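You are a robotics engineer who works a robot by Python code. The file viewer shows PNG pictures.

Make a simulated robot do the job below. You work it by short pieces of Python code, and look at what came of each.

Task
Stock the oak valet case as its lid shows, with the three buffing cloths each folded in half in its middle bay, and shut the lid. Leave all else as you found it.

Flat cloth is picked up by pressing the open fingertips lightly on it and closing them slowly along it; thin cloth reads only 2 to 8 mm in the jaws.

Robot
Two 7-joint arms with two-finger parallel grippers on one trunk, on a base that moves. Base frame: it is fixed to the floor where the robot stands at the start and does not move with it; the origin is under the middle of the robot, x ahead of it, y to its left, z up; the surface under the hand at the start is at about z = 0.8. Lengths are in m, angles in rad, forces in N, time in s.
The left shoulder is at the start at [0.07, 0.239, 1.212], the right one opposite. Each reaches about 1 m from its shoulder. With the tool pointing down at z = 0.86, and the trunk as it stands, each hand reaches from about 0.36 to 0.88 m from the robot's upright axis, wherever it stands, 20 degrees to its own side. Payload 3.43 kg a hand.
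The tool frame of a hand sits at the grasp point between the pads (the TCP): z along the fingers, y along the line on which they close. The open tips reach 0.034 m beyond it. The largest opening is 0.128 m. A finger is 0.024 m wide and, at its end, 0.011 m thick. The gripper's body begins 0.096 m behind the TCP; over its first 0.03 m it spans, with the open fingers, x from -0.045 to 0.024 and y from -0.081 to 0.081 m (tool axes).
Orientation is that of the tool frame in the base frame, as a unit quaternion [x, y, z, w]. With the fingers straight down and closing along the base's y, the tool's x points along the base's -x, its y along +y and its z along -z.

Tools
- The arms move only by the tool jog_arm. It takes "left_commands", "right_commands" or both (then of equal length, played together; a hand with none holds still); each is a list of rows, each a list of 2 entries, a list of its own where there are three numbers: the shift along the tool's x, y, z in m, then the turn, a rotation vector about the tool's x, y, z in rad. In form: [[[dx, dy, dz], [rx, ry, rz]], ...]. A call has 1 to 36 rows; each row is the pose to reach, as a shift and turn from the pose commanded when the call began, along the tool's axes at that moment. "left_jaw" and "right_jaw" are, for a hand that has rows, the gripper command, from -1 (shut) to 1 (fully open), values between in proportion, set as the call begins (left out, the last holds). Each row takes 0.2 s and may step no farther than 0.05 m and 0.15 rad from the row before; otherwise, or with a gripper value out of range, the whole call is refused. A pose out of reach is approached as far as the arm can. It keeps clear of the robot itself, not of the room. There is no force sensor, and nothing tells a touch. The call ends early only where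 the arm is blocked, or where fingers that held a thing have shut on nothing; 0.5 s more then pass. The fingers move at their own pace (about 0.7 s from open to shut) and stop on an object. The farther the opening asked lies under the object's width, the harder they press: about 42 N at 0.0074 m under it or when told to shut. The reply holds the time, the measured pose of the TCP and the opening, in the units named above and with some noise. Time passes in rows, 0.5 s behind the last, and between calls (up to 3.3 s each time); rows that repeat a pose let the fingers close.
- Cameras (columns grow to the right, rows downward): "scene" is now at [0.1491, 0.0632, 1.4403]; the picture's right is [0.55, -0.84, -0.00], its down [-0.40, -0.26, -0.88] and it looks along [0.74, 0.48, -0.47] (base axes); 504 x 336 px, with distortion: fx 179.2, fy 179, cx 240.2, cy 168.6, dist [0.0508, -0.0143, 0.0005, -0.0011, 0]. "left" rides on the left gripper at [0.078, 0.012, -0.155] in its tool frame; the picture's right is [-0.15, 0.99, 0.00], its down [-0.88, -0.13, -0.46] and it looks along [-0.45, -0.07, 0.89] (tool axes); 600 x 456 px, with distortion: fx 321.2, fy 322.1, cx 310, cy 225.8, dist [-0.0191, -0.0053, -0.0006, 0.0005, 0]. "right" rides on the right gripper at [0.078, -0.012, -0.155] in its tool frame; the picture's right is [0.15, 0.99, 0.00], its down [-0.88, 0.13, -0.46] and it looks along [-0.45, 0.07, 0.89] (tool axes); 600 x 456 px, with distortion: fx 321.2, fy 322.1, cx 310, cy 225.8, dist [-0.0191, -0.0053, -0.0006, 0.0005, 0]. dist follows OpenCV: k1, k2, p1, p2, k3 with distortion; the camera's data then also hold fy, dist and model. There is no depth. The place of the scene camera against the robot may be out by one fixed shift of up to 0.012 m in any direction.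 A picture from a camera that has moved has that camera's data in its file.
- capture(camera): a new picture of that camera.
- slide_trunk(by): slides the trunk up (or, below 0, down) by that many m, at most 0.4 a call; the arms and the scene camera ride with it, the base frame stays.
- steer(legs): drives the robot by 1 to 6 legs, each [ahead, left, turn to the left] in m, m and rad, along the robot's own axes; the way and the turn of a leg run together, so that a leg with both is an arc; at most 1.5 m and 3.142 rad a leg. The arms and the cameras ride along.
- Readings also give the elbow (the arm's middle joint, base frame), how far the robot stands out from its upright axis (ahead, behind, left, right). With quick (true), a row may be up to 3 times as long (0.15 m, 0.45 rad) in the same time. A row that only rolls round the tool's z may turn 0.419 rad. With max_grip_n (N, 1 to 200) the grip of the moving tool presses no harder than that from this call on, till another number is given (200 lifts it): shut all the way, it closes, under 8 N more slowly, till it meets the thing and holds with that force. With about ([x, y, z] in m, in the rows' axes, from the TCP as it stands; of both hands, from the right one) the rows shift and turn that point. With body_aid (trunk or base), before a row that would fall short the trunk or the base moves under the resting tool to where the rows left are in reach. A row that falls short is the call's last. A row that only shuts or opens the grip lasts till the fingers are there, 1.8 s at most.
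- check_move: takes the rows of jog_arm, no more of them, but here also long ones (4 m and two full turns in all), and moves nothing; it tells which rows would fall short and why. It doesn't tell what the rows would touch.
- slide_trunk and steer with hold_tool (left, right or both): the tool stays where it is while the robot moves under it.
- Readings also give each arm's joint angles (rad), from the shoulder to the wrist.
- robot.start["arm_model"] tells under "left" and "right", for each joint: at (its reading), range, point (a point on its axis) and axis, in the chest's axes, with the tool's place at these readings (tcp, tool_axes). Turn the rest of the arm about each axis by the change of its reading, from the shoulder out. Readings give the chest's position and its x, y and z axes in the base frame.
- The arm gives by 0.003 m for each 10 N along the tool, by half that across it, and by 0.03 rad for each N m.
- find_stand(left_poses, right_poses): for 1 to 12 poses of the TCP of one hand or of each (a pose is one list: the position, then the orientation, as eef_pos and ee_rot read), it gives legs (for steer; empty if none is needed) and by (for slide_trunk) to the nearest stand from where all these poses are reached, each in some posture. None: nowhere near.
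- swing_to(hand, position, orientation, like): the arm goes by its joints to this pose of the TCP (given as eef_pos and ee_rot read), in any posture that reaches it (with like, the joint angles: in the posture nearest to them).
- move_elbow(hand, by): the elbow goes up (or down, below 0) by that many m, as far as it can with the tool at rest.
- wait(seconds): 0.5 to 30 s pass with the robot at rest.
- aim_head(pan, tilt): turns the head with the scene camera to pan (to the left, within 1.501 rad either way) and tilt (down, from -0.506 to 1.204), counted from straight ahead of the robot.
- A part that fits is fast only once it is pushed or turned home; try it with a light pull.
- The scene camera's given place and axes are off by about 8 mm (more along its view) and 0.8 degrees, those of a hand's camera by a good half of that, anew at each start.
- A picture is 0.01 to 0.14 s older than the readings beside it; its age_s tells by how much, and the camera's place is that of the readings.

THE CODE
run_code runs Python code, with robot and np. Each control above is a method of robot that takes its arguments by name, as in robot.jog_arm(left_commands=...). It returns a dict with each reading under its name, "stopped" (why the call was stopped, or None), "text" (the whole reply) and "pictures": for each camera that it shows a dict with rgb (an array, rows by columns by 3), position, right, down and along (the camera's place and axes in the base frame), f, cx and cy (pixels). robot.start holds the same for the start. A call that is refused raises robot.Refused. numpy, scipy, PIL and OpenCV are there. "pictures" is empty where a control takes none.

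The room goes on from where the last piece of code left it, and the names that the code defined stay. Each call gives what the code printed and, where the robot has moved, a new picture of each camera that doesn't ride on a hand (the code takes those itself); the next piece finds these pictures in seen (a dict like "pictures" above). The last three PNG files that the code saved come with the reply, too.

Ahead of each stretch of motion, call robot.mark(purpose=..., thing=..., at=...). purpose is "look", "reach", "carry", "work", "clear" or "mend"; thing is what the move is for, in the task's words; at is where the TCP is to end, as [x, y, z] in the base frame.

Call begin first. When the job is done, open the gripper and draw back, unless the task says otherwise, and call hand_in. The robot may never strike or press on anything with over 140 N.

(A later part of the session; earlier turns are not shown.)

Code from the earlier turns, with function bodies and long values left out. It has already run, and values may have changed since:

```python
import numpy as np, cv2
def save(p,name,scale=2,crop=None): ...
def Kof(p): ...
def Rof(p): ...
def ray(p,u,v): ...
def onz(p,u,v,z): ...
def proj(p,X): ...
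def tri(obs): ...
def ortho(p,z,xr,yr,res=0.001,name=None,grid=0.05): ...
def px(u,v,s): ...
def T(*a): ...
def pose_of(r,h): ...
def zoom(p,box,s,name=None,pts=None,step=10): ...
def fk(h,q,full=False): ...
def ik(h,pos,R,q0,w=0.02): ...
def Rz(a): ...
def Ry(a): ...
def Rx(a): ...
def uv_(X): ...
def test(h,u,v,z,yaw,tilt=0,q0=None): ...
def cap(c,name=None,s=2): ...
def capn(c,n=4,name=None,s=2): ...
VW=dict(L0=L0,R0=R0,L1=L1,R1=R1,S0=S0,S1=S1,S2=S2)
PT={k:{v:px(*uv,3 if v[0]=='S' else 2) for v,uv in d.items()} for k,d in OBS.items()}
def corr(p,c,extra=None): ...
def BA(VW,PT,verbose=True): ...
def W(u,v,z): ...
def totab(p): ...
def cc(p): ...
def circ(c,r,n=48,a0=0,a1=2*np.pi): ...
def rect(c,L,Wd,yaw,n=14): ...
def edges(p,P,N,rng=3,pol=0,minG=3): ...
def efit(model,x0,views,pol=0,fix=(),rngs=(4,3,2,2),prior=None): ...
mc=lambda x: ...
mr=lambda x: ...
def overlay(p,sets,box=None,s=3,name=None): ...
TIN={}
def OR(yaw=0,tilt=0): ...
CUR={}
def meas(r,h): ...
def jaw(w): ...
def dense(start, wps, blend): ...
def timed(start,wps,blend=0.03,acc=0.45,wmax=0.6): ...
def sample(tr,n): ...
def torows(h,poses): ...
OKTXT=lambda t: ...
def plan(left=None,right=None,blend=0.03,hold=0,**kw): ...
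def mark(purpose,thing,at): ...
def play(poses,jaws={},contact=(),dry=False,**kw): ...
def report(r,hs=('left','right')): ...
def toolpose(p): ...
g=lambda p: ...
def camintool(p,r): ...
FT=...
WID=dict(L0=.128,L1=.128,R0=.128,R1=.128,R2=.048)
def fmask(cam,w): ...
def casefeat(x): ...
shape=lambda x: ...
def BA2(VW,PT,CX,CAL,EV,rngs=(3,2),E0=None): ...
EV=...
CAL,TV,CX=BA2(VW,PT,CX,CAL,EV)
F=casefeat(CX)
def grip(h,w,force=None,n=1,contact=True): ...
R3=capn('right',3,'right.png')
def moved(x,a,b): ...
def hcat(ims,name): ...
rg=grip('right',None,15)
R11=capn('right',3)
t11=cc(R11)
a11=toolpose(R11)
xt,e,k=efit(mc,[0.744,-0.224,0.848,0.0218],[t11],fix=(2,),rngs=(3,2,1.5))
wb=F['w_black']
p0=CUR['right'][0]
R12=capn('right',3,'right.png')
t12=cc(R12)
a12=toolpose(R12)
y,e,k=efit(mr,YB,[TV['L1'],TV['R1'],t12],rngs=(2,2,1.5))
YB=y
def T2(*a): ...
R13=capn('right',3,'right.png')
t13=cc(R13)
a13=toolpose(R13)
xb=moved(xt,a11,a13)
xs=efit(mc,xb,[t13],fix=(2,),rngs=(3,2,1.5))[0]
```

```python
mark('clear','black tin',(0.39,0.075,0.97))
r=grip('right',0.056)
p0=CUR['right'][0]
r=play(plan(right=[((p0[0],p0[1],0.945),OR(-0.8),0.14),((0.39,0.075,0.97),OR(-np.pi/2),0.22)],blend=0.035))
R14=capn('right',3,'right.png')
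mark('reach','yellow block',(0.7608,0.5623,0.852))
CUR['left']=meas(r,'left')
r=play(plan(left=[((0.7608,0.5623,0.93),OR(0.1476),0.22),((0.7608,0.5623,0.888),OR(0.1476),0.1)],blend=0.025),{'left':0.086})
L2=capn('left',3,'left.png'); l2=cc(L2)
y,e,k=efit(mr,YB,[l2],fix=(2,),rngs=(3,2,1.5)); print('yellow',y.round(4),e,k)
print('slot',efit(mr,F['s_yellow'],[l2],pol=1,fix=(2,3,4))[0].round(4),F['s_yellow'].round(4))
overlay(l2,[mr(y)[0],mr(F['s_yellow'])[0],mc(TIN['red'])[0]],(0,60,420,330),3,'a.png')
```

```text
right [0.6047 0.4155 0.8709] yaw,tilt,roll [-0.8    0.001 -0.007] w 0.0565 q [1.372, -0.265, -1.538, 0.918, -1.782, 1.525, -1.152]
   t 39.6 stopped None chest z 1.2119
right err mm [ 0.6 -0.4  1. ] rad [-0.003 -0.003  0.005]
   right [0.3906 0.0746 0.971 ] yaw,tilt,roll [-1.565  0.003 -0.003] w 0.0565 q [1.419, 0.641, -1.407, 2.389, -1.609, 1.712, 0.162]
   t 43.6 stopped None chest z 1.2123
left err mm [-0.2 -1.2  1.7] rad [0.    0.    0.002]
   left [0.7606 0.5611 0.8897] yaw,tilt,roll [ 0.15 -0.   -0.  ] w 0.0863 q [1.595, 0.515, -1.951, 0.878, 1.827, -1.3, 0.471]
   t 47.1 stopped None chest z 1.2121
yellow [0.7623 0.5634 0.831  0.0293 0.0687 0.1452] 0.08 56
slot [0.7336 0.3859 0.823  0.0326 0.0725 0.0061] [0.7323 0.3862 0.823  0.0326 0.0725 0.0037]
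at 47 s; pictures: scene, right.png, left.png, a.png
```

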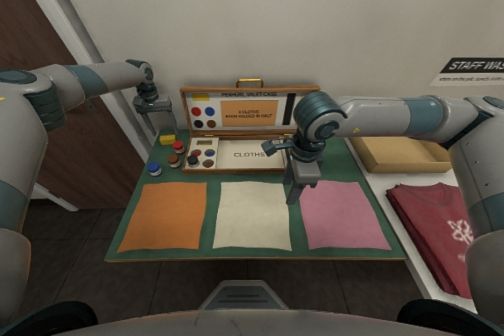

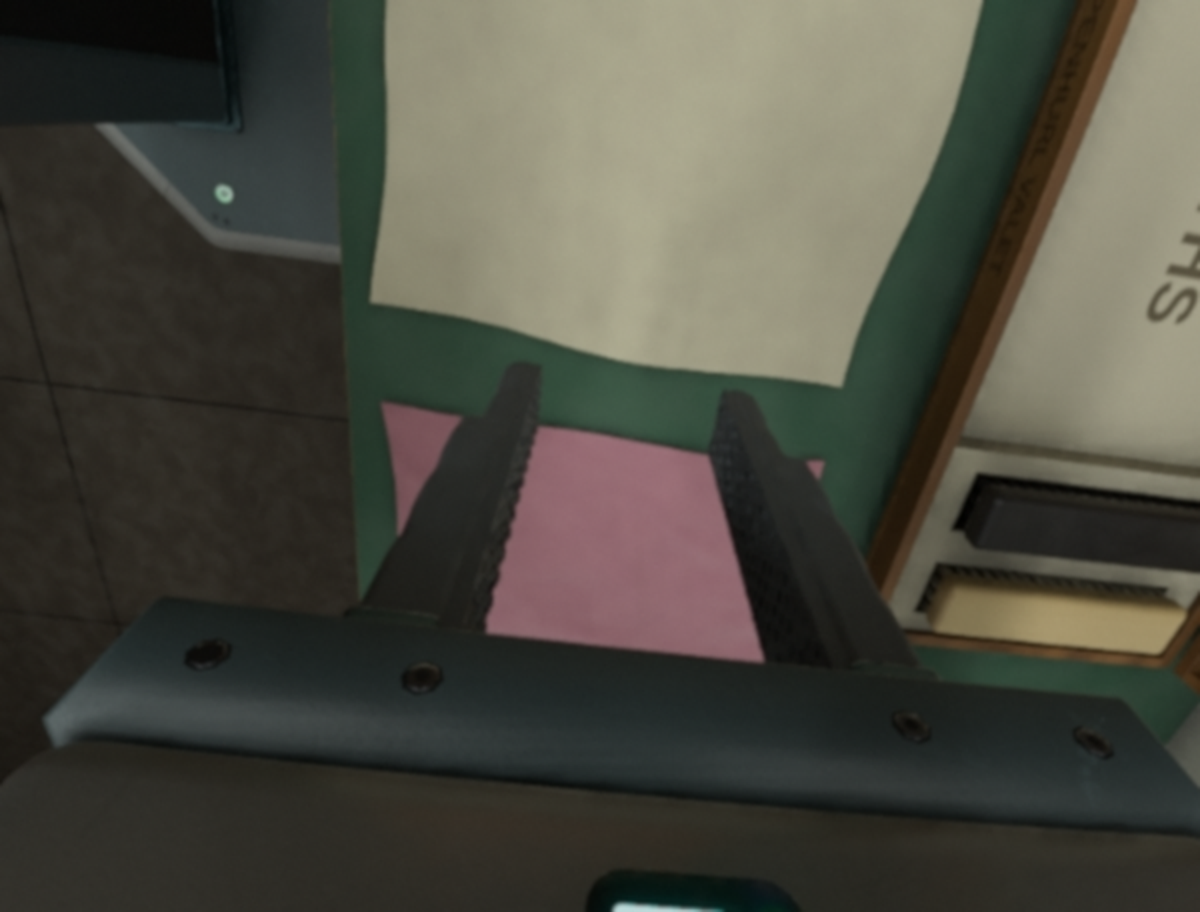

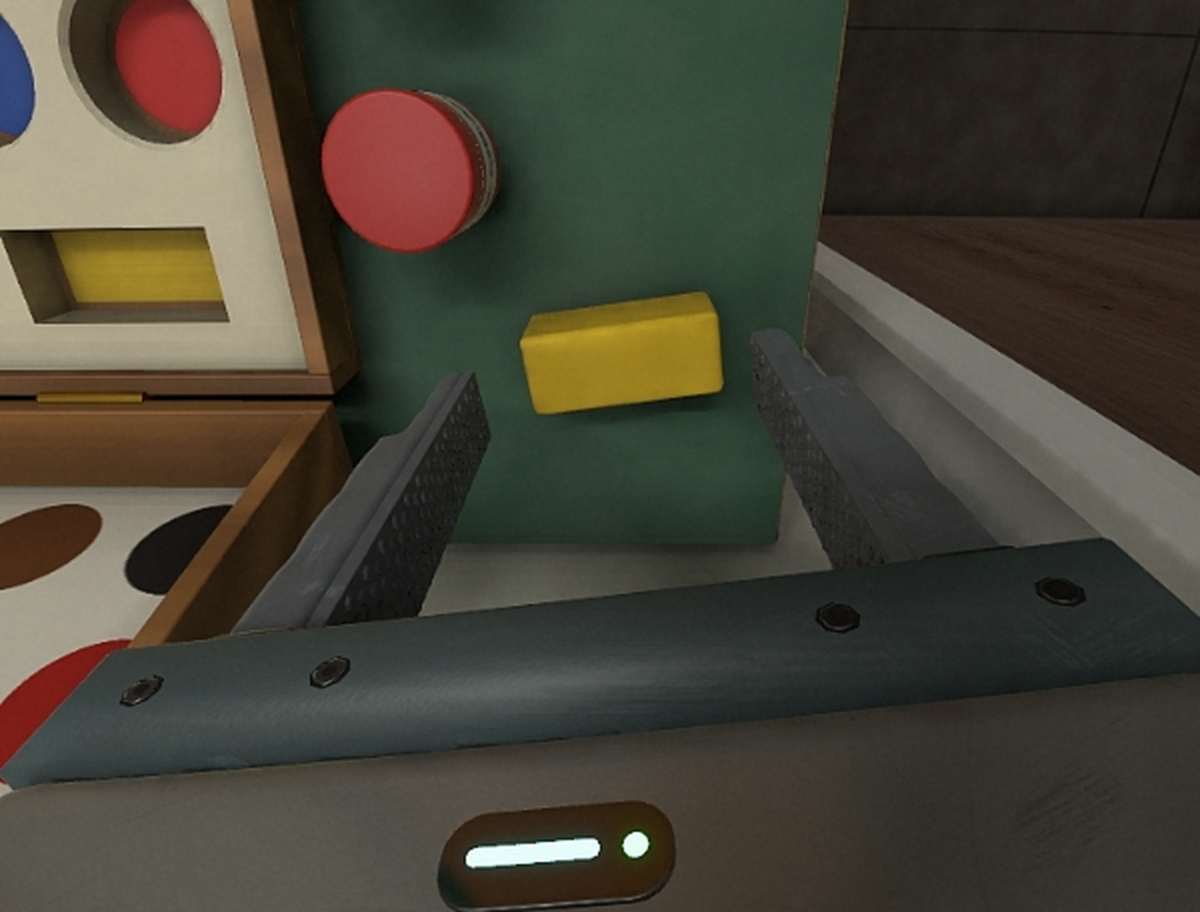

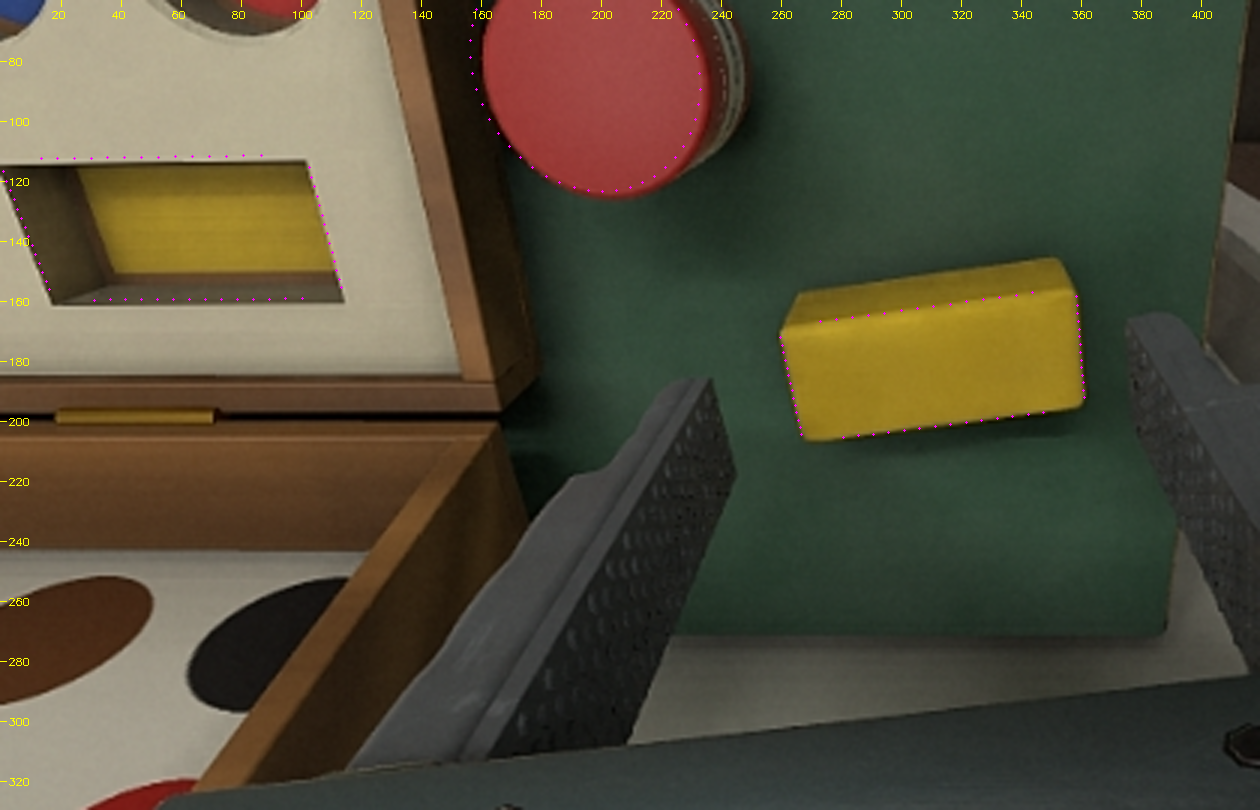

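```python
VW.update(L2=L2,R12=R12,R3=R3,R14=R14); WID.update(L2=0.0863,R12=0.0434,R3=0.0354,R14=0.0565)
EV.update(L2=['s_yellow'],R12=['w_blue','w_brown'],R3=['s_black','s_tan'])
PT['cr_fl']['R12']=px(292,367,2); PT['or_fr']['R12']=px(378,281,2); PT['cr_fr']['R14']=px(843,387,2); PT['cr_nr']['R14']=px(369,302,2); PT['pk_nl']['R14']=px(380,401,2); PT['pk_fl']['R14']=px(825,461,2)
PT['cFR']['R3']=px(843,128,2)
PT['y_fr']={'L2':px(535,415,2),'R12':px(1086,521,2),'L1':px(481,610,2),'R1':px(1056,494,2)}
FT['left']+=[((1,-0.0432),(236.8,185.2)),((-1,-0.0432),(245.2,217.5)),((1,0.0432),(375.2,166.8))]
CAL,TV,CX=BA2(VW,PT,CX,CAL,EV); F=casefeat(CX); l2=TV['L2']
y,e,k=efit(mr,YB,[l2,TV['R12'],TV['L1']],rngs=(3,2,1.5)); print('yellow',y.round(4),e,k); YB=y
y,e,k=efit(mr,YB,[l2],fix=(2,),rngs=(3,2,1.5)); print('yellow',y.round(4),e,k)
x,e,k=efit(mc,TIN['red'],[l2,TV['R12'],TV['L1']],rngs=(4,2,1.5)); print('red',x.round(4),e,k); TIN['red']=x
print('slot',efit(mr,F['s_yellow'],[l2],pol=1,fix=(2,3,4))[0].round(4))
overlay(l2,[mr(y)[0],mr(F['s_yellow'])[0],mc(TIN['red'])[0]],(0,30,420,330),3,'a.png')
```

```text
[[ 0.0017  0.0033 -0.0003  0.002   0.0025  0.0046]
 [-0.0013 -0.0018 -0.0027 -0.0011 -0.0005 -0.0058]
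 [-0.0039  0.0005 -0.0136  0.0011  0.0035 -0.0102]]
{'L0': [-0.0, 0.1, 0.2, -0.2, -0.0, 0.3], 'R0': [-0.0, 0.0, 0.1, 0.2, 0.0, -0.2], 'L1': [0.0, -0.1, 0.1, -0.6, 0.1, 0.1], 'R1': [0.1, 0.0, 0.2, 0.2, -0.2, -1.2], 'S0': [-0.1, -0.1, -0.2, -0.1, 1.6, -0.3], 'S1': [0.2, -0.0, 0.1, -0.1, -0.7, -0.3], 'S2': [0.0, 0.1, 0.1, 0.3, -0.3, 0.7], 'R2': [0.0, -0.2, -0.2, -0.5, 0.0, 0.2], 'L2': [-0.4, -0.3, -0.3, 0.2, 0.5, -0.7], 'R12': [-0.1, 0.2, 0.7, -0.2, -0.3, 0.1], 'R3': [-0.1, -0.3, -0.4, -0.5, 0.1, 0.3], 'R14': [0.3, 1.4, -0.1, 1.4, -0.5, 0.5]}
stand [ 0.0001  0.0006 -0.0004] fw 0.0115 rms 0.35
w_black [0.605  0.4154 0.8235 0.0233]
w_brown [0.6052 0.3547 0.8235 0.0233]
w_red [0.6667 0.4156 0.8235 0.0233]
w_blue [0.6669 0.3549 0.8235 0.0233]
s_yellow [0.7326 0.3859 0.8235 0.0327 0.0728 0.0036]
s_black [ 0.671  -0.0011  0.8235  0.1519  0.0382  0.0036]
s_tan [ 0.6712 -0.0621  0.8235  0.1519  0.0382  0.0036]
{'li_fr': [0.7657, 0.3219, 0.825], 'li_fl': [0.7639, 0.4483, 0.8285], 'ri_fl': [0.7687, 0.0336, 0.8213], 'cFR': [0.5669, -0.1024, 0.8283], 'cr_fl': [0.5237, 0.2976, 0.8042], 'cr_fr': [0.5157, 0.0478, 0.8034], 'or_fr': [0.5215, 0.3541, 0.8059], 'or_fl': [0.5151, 0.6025, 0.805], 'pk_fl': [0.5203, 0.0019, 0.8029], 'pk_fr': [0.5222, -0.2477, 0.8048], 'cr_nl': [0.2726, 0.309, 0.797], 'cr_nr': [0.2635, 0.0572, 0.8031], 'pk_nl': [0.2674, 0.0024, 0.8019], 'pk_nr': [0.2687, -0.2448, 0.8073], 'lidTL': [0.8092, 0.456, 1.0365], 'lidTR': [0.8126, -0.0993, 1.0369], 'y_fr': [0.781, 0.5305, 0.8311]}
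yellow [0.7617 0.5625 0.8305 0.0295 0.0695 0.1457] 0.16 150
yellow [0.7617 0.5629 0.8305 0.0293 0.0688 0.1443] 0.08 56
red [0.6985 0.497  0.8478 0.0218] 0.22 132
slot [0.7326 0.3859 0.8235 0.0327 0.0728 0.0051]
at 47 s; pictures: a.png
```

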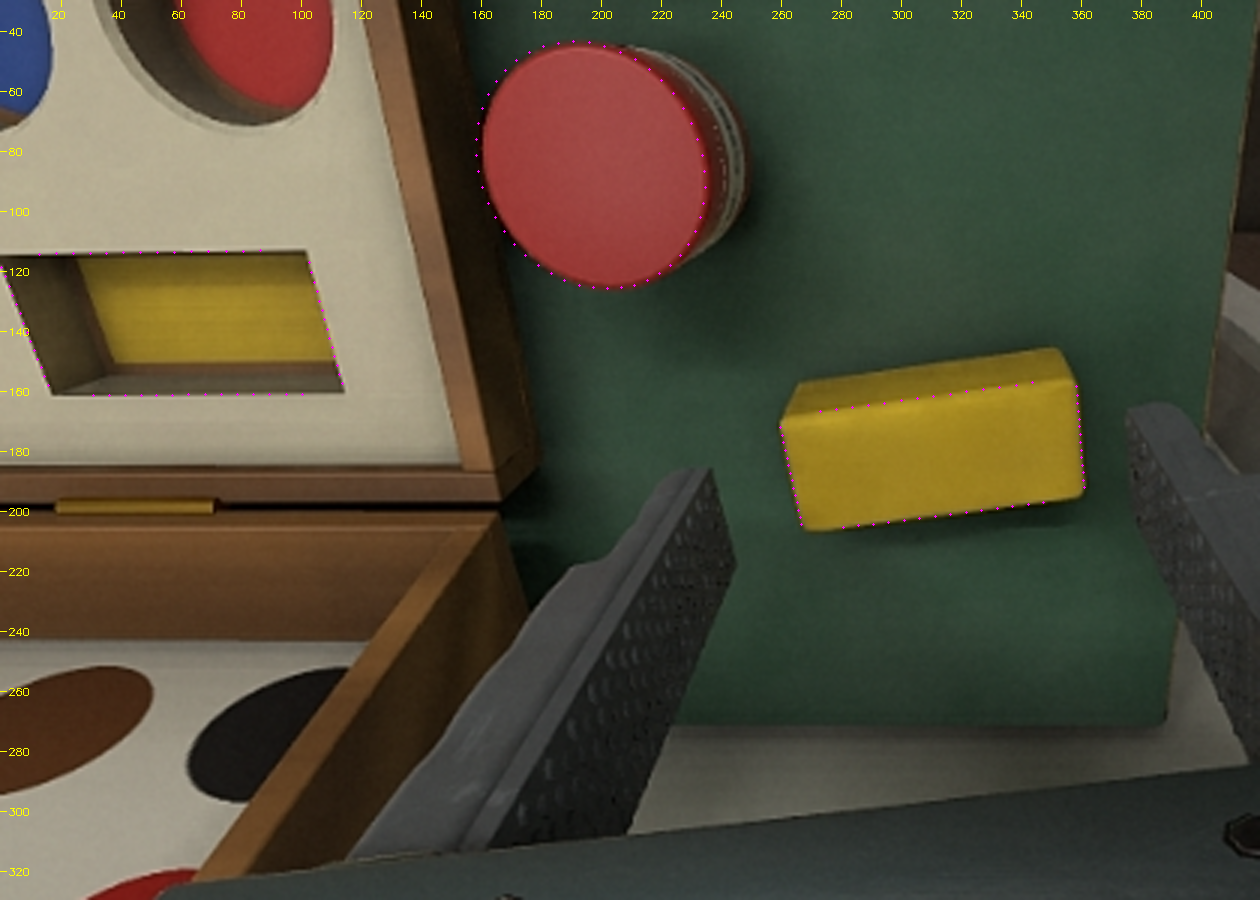

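```python
r=play(plan(left=[((0.7620,0.5630,0.8525),OR(0.145),0.08)]))
rg=grip('left',None,9)
L3=capn('left',3); l3=cc(L3); a3=toolpose(L3)
y3,e,k=efit(mr,YB,[l3],fix=(2,),rngs=(3,2,1.5)); print(y3.round(4),e,k,a3[0])
assert 0.06<rg['left_gripper_width']<0.075
s=F['s_yellow']
mark('carry','yellow block',(s[0],s[1],0.8605))
p0=CUR['left'][0]
r=play(plan(left=[((p0[0],p0[1],0.885),OR(0.145),0.12),((0.733,0.545,0.918),OR(0.06),0.15),((s[0],s[1],0.918),OR(0.004),0.18),((s[0],s[1],0.886),OR(0.004),0.08)],blend=0.02))
L4=capn('left',3,'left.png'); l4=cc(L4); a4=toolpose(L4)
xb=moved(y3,a3,a4); xs=efit(mr,xb,[l4],fix=(2,),rngs=(3,2,1.5))[0]; print('pred',xb.round(4),'seen',xs.round(4))
for n in('w_red','w_blue','w_brown'): print(n,efit(mc,F[n],[l4],pol=1,fix=(2,3))[0].round(4),F[n].round(4))
overlay(l4,[mr(xs)[0],mr(s)[0]]+[mc(F[n])[0] for n in('w_red','w_blue')],(180,40,440,260),4,'a.png')
```

```text
left err mm [-0.5  0.6  0.1] rad [ 0.     0.002 -0.003]
   left [0.7615 0.5636 0.8526] yaw,tilt,roll [ 0.142 -0.002  0.   ] w 0.0863 q [1.531, 0.496, -1.934, 0.82, 1.812, -1.267, 0.433]
   t 48.5 stopped None chest z 1.2121
   left [0.7619 0.5636 0.8526] yaw,tilt,roll [ 0.142 -0.004 -0.002] w 0.0686 q [1.529, 0.494, -1.93, 0.815, 1.812, -1.271, 0.428]
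   t 50.2 stopped None chest z 1.2121
[0.763  0.5633 0.8305 0.0295 0.0669 0.1436] 0.13 56 [0.76217487 0.56339678 0.85263373]
left err mm [-0.1 -0.9  0.1] rad [-0.    -0.004  0.002]
   left [0.7324 0.385  0.8861] yaw,tilt,roll [ 0.006  0.004 -0.   ] w 0.0686 q [1.62, 0.356, -1.953, 1.107, 1.778, -1.262, 0.714]
   t 52.7 stopped None chest z 1.2114
pred [0.7336 0.3848 0.864  0.0295 0.0669 0.0103] seen [0.7336 0.3848 0.864  0.0295 0.067  0.0053]
w_red [0.668  0.4161 0.8235 0.0233] [0.6667 0.4156 0.8235 0.0233]
w_blue [0.6683 0.3558 0.8235 0.0233] [0.6669 0.3549 0.8235 0.0233]
w_brown [0.6067 0.3555 0.8235 0.0233] [0.6052 0.3547 0.8235 0.0233]
at 53 s; pictures: scene, left.png, a.png
```

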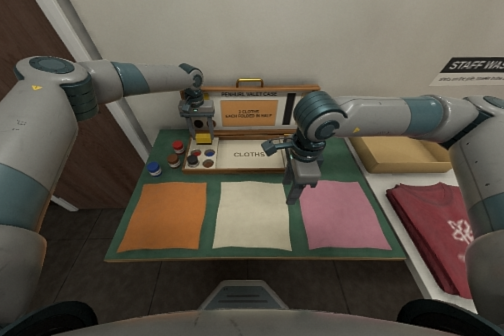

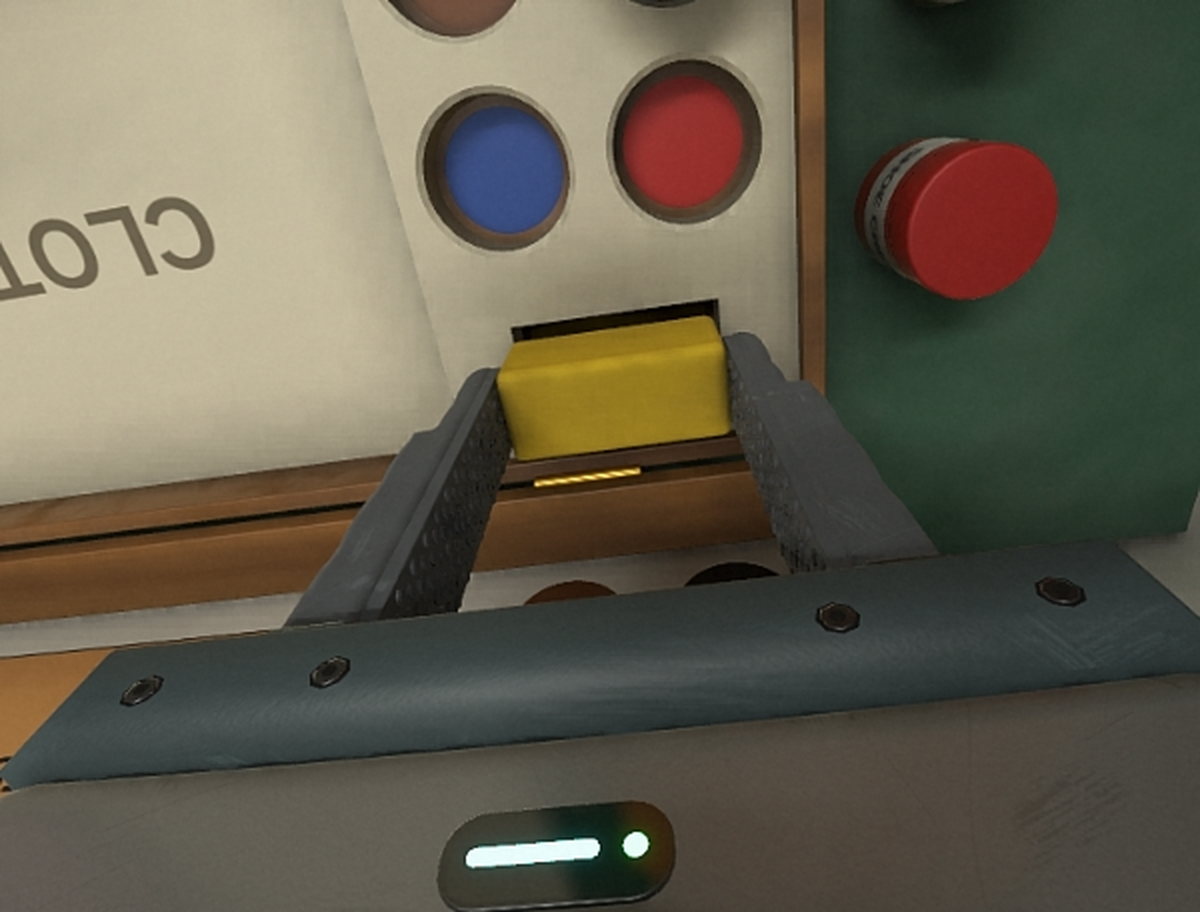

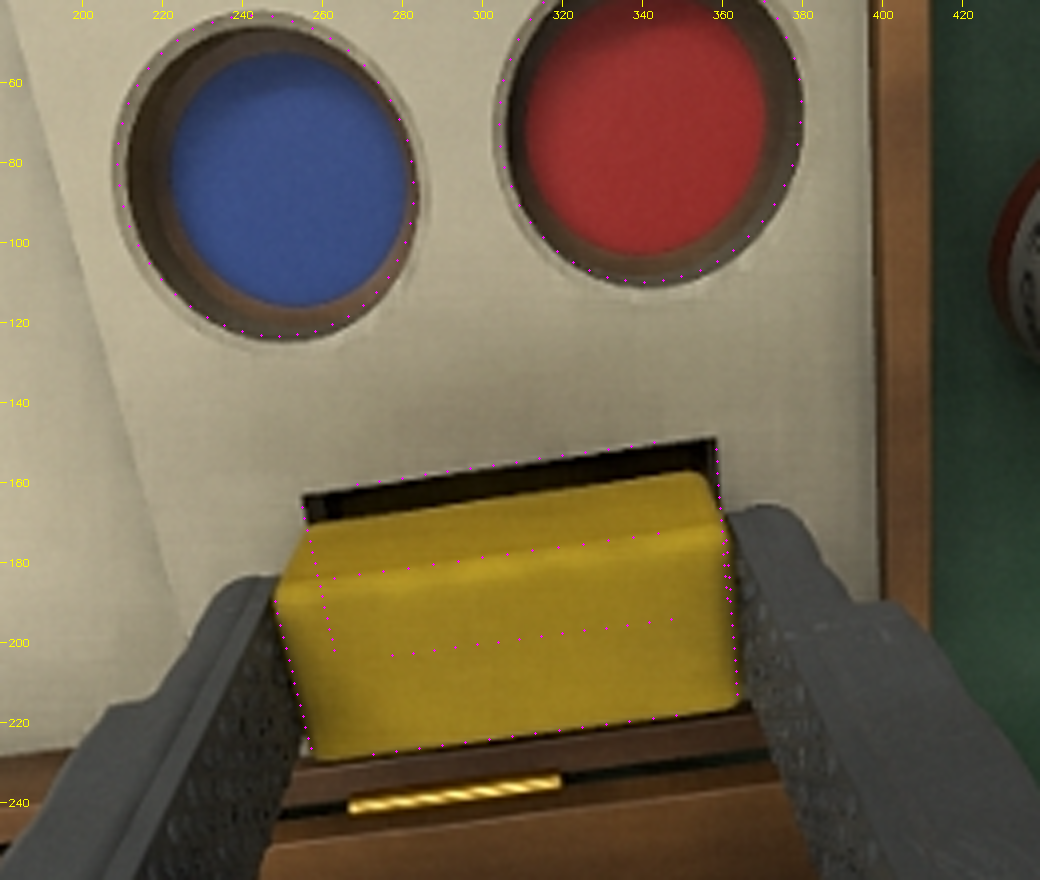

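```python
print('block foot',[onz(l4,u,v,0.834).round(4) for u,v in((256,170.5),(354.5,157))])
print('slot near',[onz(l4,u,v,0.8235).round(4) for u,v in((255,163),(358.5,148.8))])
```

```text
block foot [array([0.719 , 0.3517, 0.834 ]), array([0.7188, 0.4181, 0.834 ])]
slot near [array([0.7166, 0.3499, 0.8235]), array([0.7166, 0.4223, 0.8235])]
at 53 s; pictures: none, as the robot has not moved
```

```python
p0=CUR['left'][0]; tg=(p0[0]-0.0007,p0[1]+0.0012)
r=play(plan(left=[((*tg,0.879),OR(0.004),0.035),((*tg,0.8603),OR(0.004),0.035)],blend=0.003),contact=('left',))
L5=capn('left',3,'left.png'); l5=cc(L5); a5=toolpose(L5)
xb=moved(y3,a3,a5); xs=efit(mr,xb,[l5],fix=(2,),rngs=(3,2,1.5))[0]; print('pred',xb.round(4),'seen',xs.round(4))
x,e,k=efit(mc,TIN['red'],[l2,l4,l5,TV['R12']],rngs=(3,2,1.5)); print('red',x.round(4),e,k); TIN['red']=x
```

```text
left err mm [0.4 0.1 0.1] rad [ 0.001  0.006 -0.006]
   left [0.7321 0.3863 0.8604] yaw,tilt,roll [-0.002 -0.006  0.001] w 0.0686 q [1.576, 0.347, -1.948, 1.073, 1.763, -1.246, 0.688]
   t 54.7 stopped None chest z 1.2114
pred [0.7328 0.3861 0.8383 0.0295 0.0669 0.0012] seen [7.327e-01 3.861e-01 8.383e-01 2.940e-02 6.700e-02 3.000e-04]
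red [0.6989 0.4975 0.8473 0.0215] 0.19 185
at 55 s; pictures: scene, left.png
```

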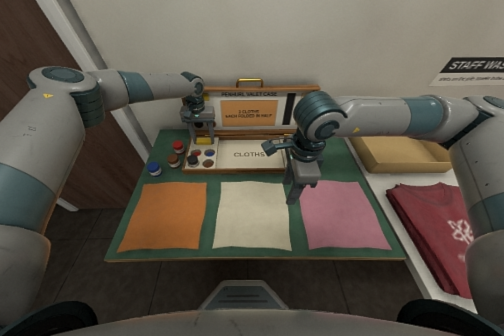

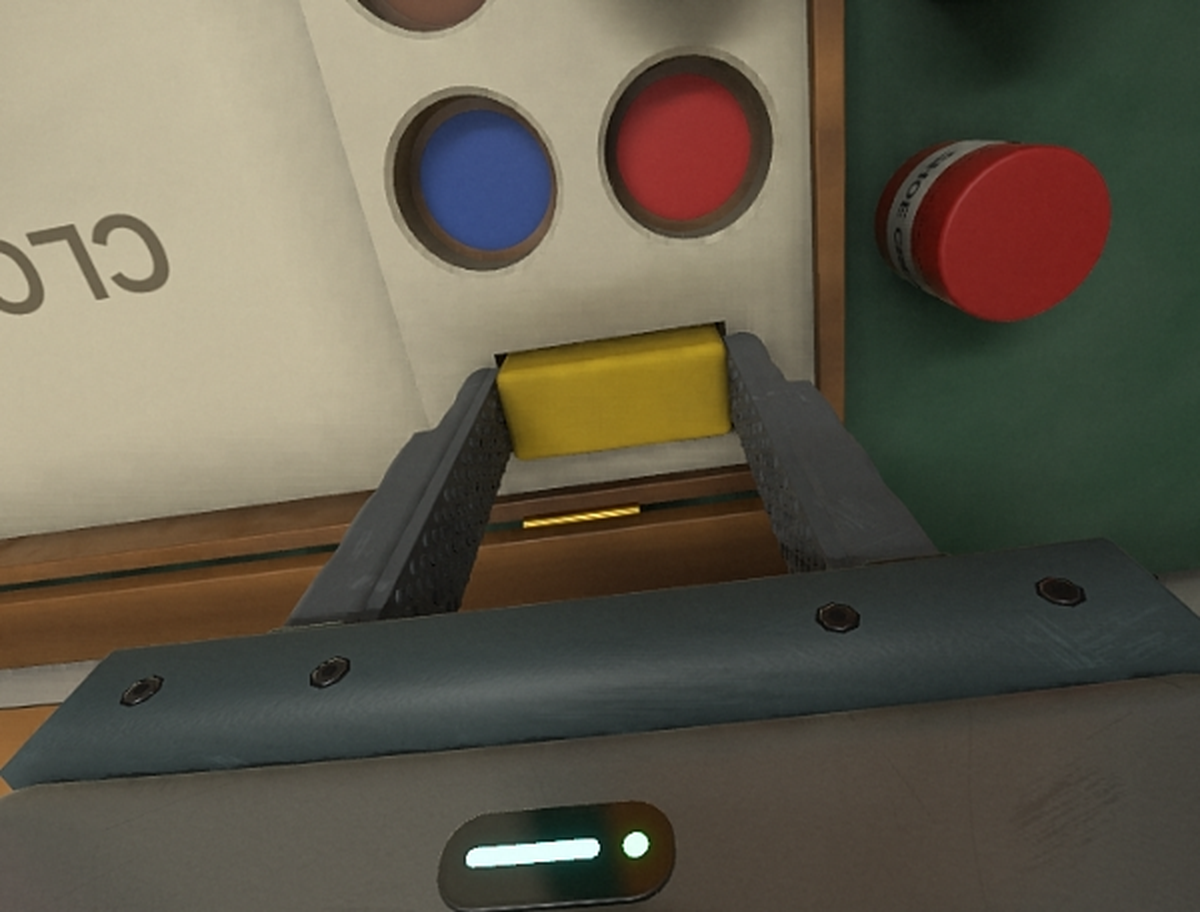

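```python
mark('clear','yellow block',(0.732,0.386,0.90))
r=grip('left',0.078)
YW=-0.85
def tin_reach(n,via,w=0.06):
    x=TIN[n]; mark('reach',n+' tin',(x[0],x[1],0.863))
    r=play(plan(left=via+[((x[0],x[1],0.92),OR(YW),0.18),((x[0],x[1],0.893),OR(YW),0.1)],blend=0.02,wmax=0.7))
    p=capn('left',3,'left.png'); t=cc(p)
    y,e,k=efit(mc,[x[0],x[1],0.8475,0.0215],[t],fix=(2,),rngs=(4,2,1.5)); print(n,y.round(4),e,k)
    hcat([overlay(t,[mc(y)[0]],None,5)],'a.png'); return y
p0=CUR['left'][0]
yt=tin_reach('red',[((p0[0],p0[1],0.905),OR(0),0.12),((0.705,0.43,0.92),OR(-0.25),0.18)])
```

```text
left [0.7322 0.3854 0.8603] yaw,tilt,roll [ 0.006 -0.006  0.001] w 0.0775 q [1.576, 0.346, -1.948, 1.072, 1.761, -1.244, 0.696]
   t 55.4 stopped None chest z 1.2114
left err mm [ 0.4  0.3 -0.4] rad [ 0.005  0.004 -0.003]
   left [0.6993 0.4978 0.8926] yaw,tilt,roll [-0.853 -0.004  0.005] w 0.0776 q [1.644, 0.599, -1.946, 1.285, 1.724, -1.274, -0.204]
   t 57.9 stopped None chest z 1.2111
red [0.6985 0.4979 0.8475 0.0214] 0.09 48
at 58 s; pictures: scene, left.png, a.png
```

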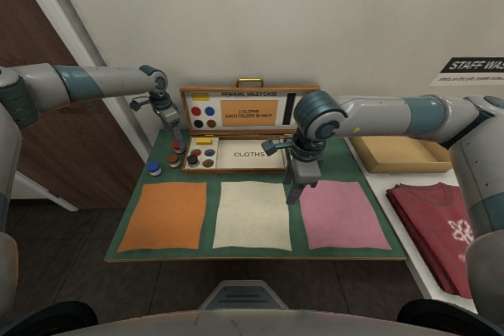

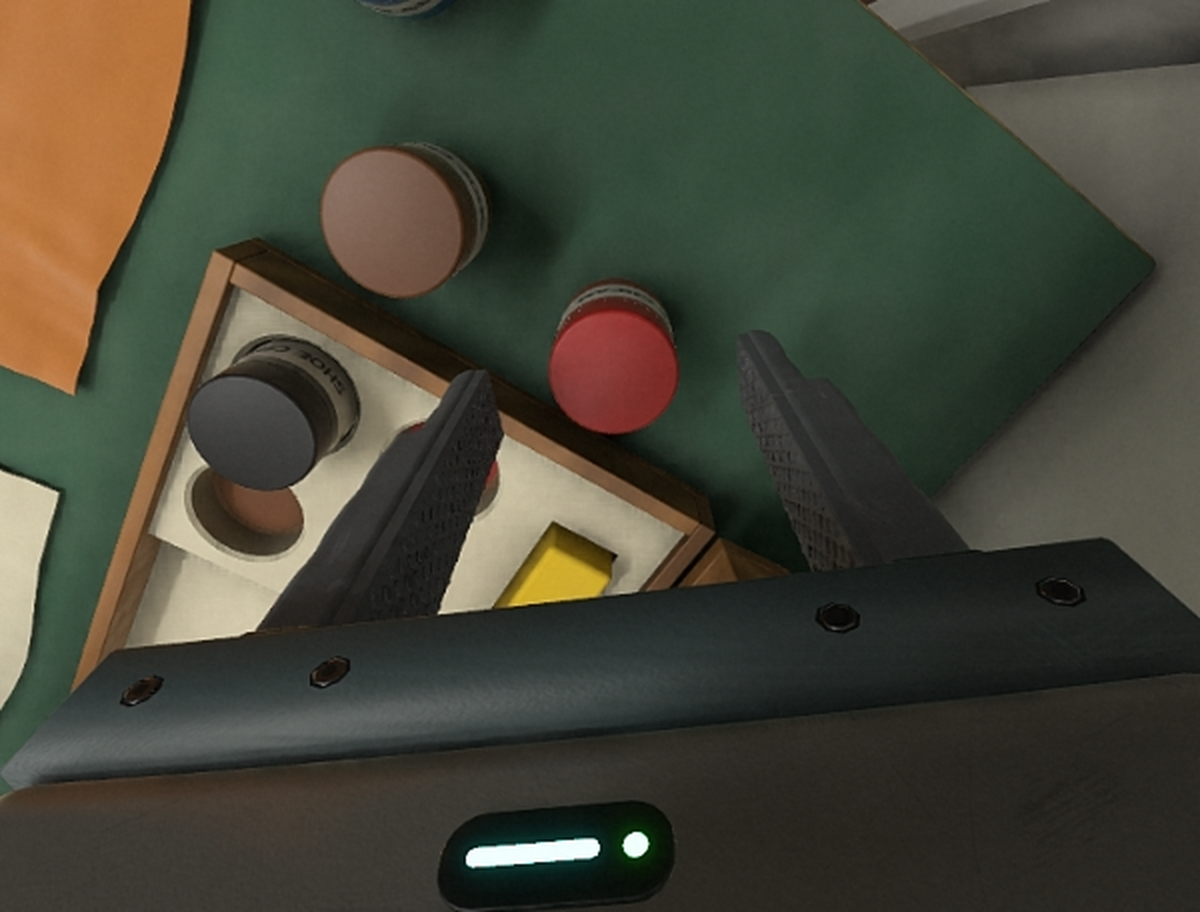

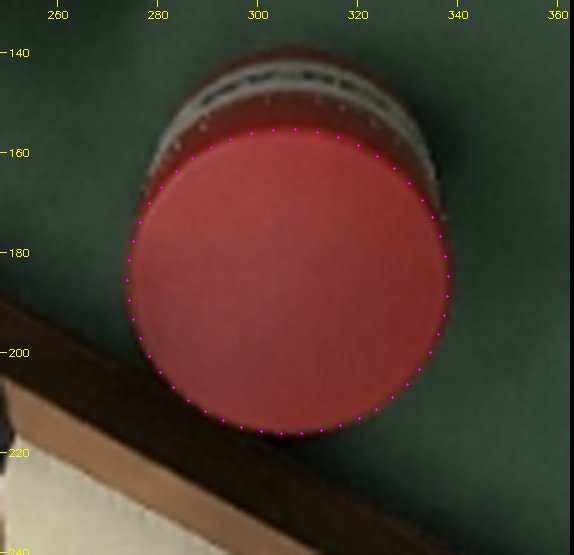

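```python
def tin_carry(n,y,zc):
    r=play(plan(left=[((y[0],y[1],0.8635),OR(YW),0.06)],acc=0.15),{'left':0.058})
    rg=grip('left',None,15); assert 0.04<rg['left_gripper_width']<0.047
    w=F['w_'+n]; mark('carry',n+' tin',(w[0],w[1],0.871)); p0=CUR['left'][0]
    r=play(plan(left=[((p0[0],p0[1],zc),OR(YW),0.13),((w[0],w[1],zc),OR(YW),0.18),((w[0],w[1],0.897),OR(YW),0.08)],blend=0.015))
    p=capn('left',3,'left.png'); t=cc(p); a=toolpose(p)
    xs,e,k=efit(mc,[a[0][0],a[0][1],a[0][2]-0.016,0.0215],[t],fix=(2,),rngs=(5,3,1.5)); print('held',xs.round(4),e,k,'tcp',a[0].round(4),'well',w.round(4))
    overlay(t,[mc(xs)[0]]+[mc(F[k])[0] for k in F if k[0]=='w'],(200,100,440,320),4,'a.png'); return xs,p
xs,L7=tin_carry('red',yt,0.915)
```

```text
left err mm [ 0.1 -0.1 -1. ] rad [-0.002  0.001 -0.001]
   left [0.6986 0.4978 0.8625] yaw,tilt,roll [-0.851 -0.001 -0.002] w 0.0596 q [1.595, 0.595, -1.941, 1.269, 1.7, -1.234, -0.204]
   t 59.4 stopped None chest z 1.2111
   left [0.6983 0.4985 0.8628] yaw,tilt,roll [-0.851  0.002 -0.001] w 0.0433 q [1.593, 0.599, -1.939, 1.272, 1.696, -1.232, -0.204]
   t 60.9 stopped None chest z 1.2111
left err mm [-0.1  0.2  0.1] rad [-0.001 -0.002 -0.001]
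   left [0.6665 0.4158 0.8971] yaw,tilt,roll [-0.851  0.002 -0.001] w 0.0433 q [1.662, 0.538, -1.941, 1.45, 1.688, -1.257, 0.026]
   t 62.9 stopped None chest z 1.2121
held [0.667  0.4156 0.8811 0.0214] 0.24 46 tcp [0.6664 0.4164 0.8971] well [0.6667 0.4156 0.8235 0.0233]
at 63 s; pictures: scene, left.png, a.png
```

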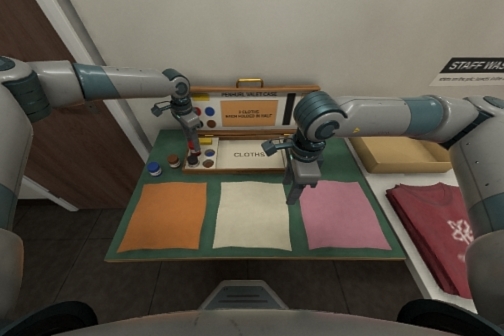

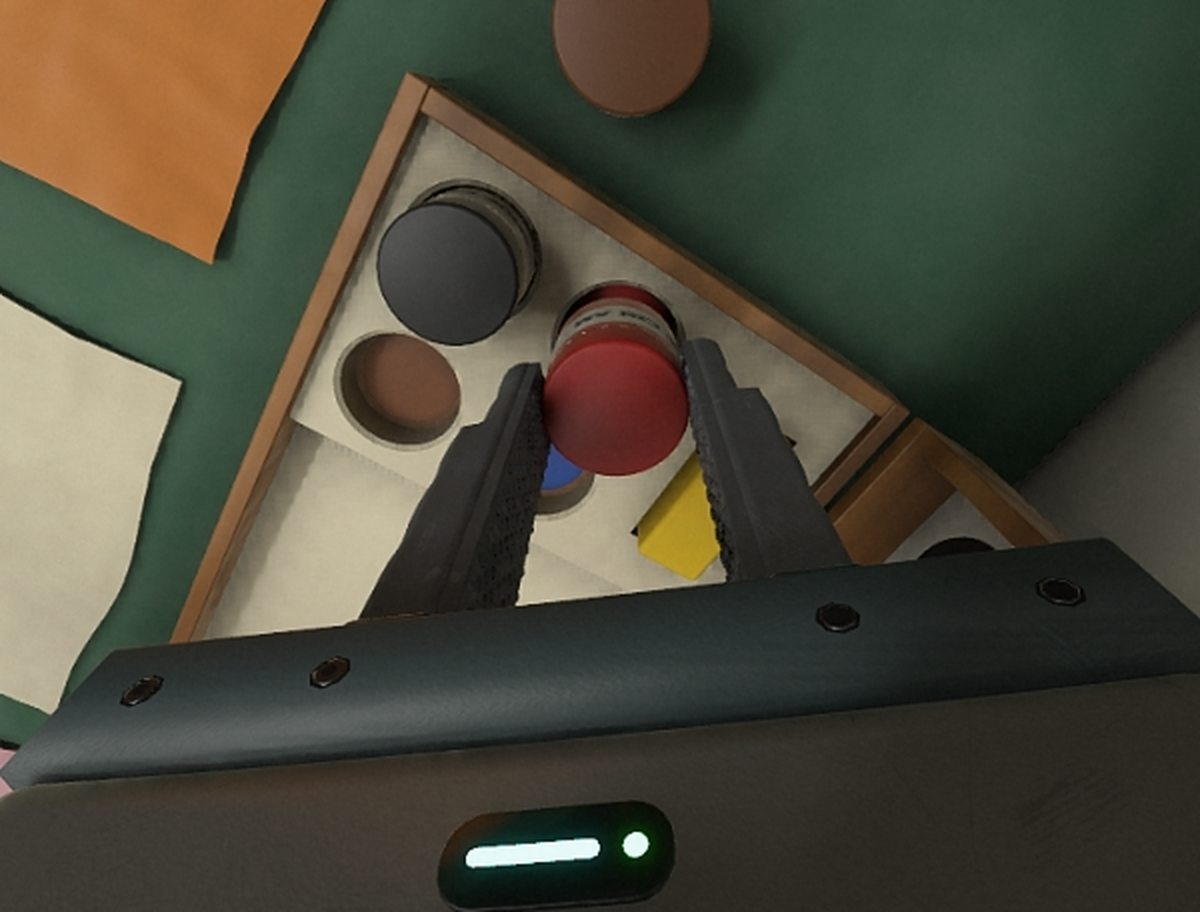

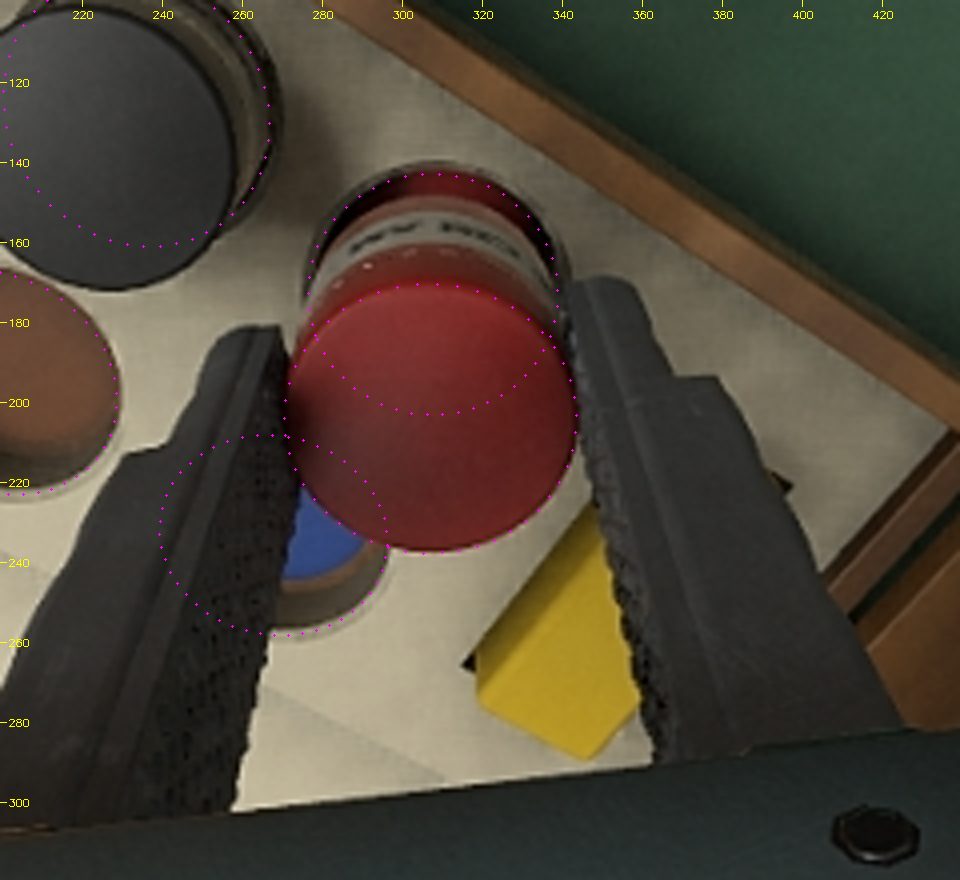

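```python
def tin_set(n,xs):
    w=F['w_'+n]; p0=CUR['left'][0]; tg=p0[:2]+(w[:2]-xs[:2])+np.array([0.0002,0.0003])
    r=play(plan(left=[((*tg,0.890),OR(YW),0.04),((*tg,0.8707),OR(YW),0.04)],blend=0.003),contact=('left',))
    m=meas(r,'left')[0]; p=capn('left',2,'set.png'); t=cc(p)
    y,e,k=efit(mc,[m[0],m[1],m[2]-0.016,0.0215],[t],fix=(2,),rngs=(5,3,1.5)); print('set',y.round(4),e,k)
    assert m[2]<0.874 and np.linalg.norm(y[:2]-w[:2])<0.003 and not r['stopped']
    mark('clear',n+' tin',(tg[0],tg[1],0.91)); grip('left',0.056)
tin_set('red',xs)
p0=CUR['left'][0]
yt=tin_reach('blue',[((p0[0],p0[1],0.92),OR(YW),0.13)])
```

```text
left err mm [-0.1  0.1  0.2] rad [-0.001 -0.002 -0.001]
   left [0.6663 0.4162 0.8709] yaw,tilt,roll [-0.851  0.002 -0.001] w 0.0433 q [1.62, 0.532, -1.943, 1.435, 1.66, -1.229, 0.024]
   t 64.2 stopped None chest z 1.2121
set [0.6668 0.4162 0.8549 0.0214] 0.2 47
   left [0.6666 0.4162 0.8709] yaw,tilt,roll [-0.842  0.002 -0.001] w 0.0563 q [1.618, 0.531, -1.943, 1.431, 1.662, -1.229, 0.031]
   t 64.8 stopped None chest z 1.2121
left err mm [-0.6 -0.8  0.3] rad [-0.001 -0.002  0.005]
   left [0.5724 0.5683 0.8933] yaw,tilt,roll [-0.845  0.002 -0.001] w 0.0563 q [1.73, 0.934, -2.019, 1.772, 1.599, -1.234, -0.033]
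   t 68.0 stopped None chest z 1.2109
blue [0.573  0.5701 0.8475 0.0211] 0.15 48
at 68 s; pictures: scene, set.png, left.png, a.png
```

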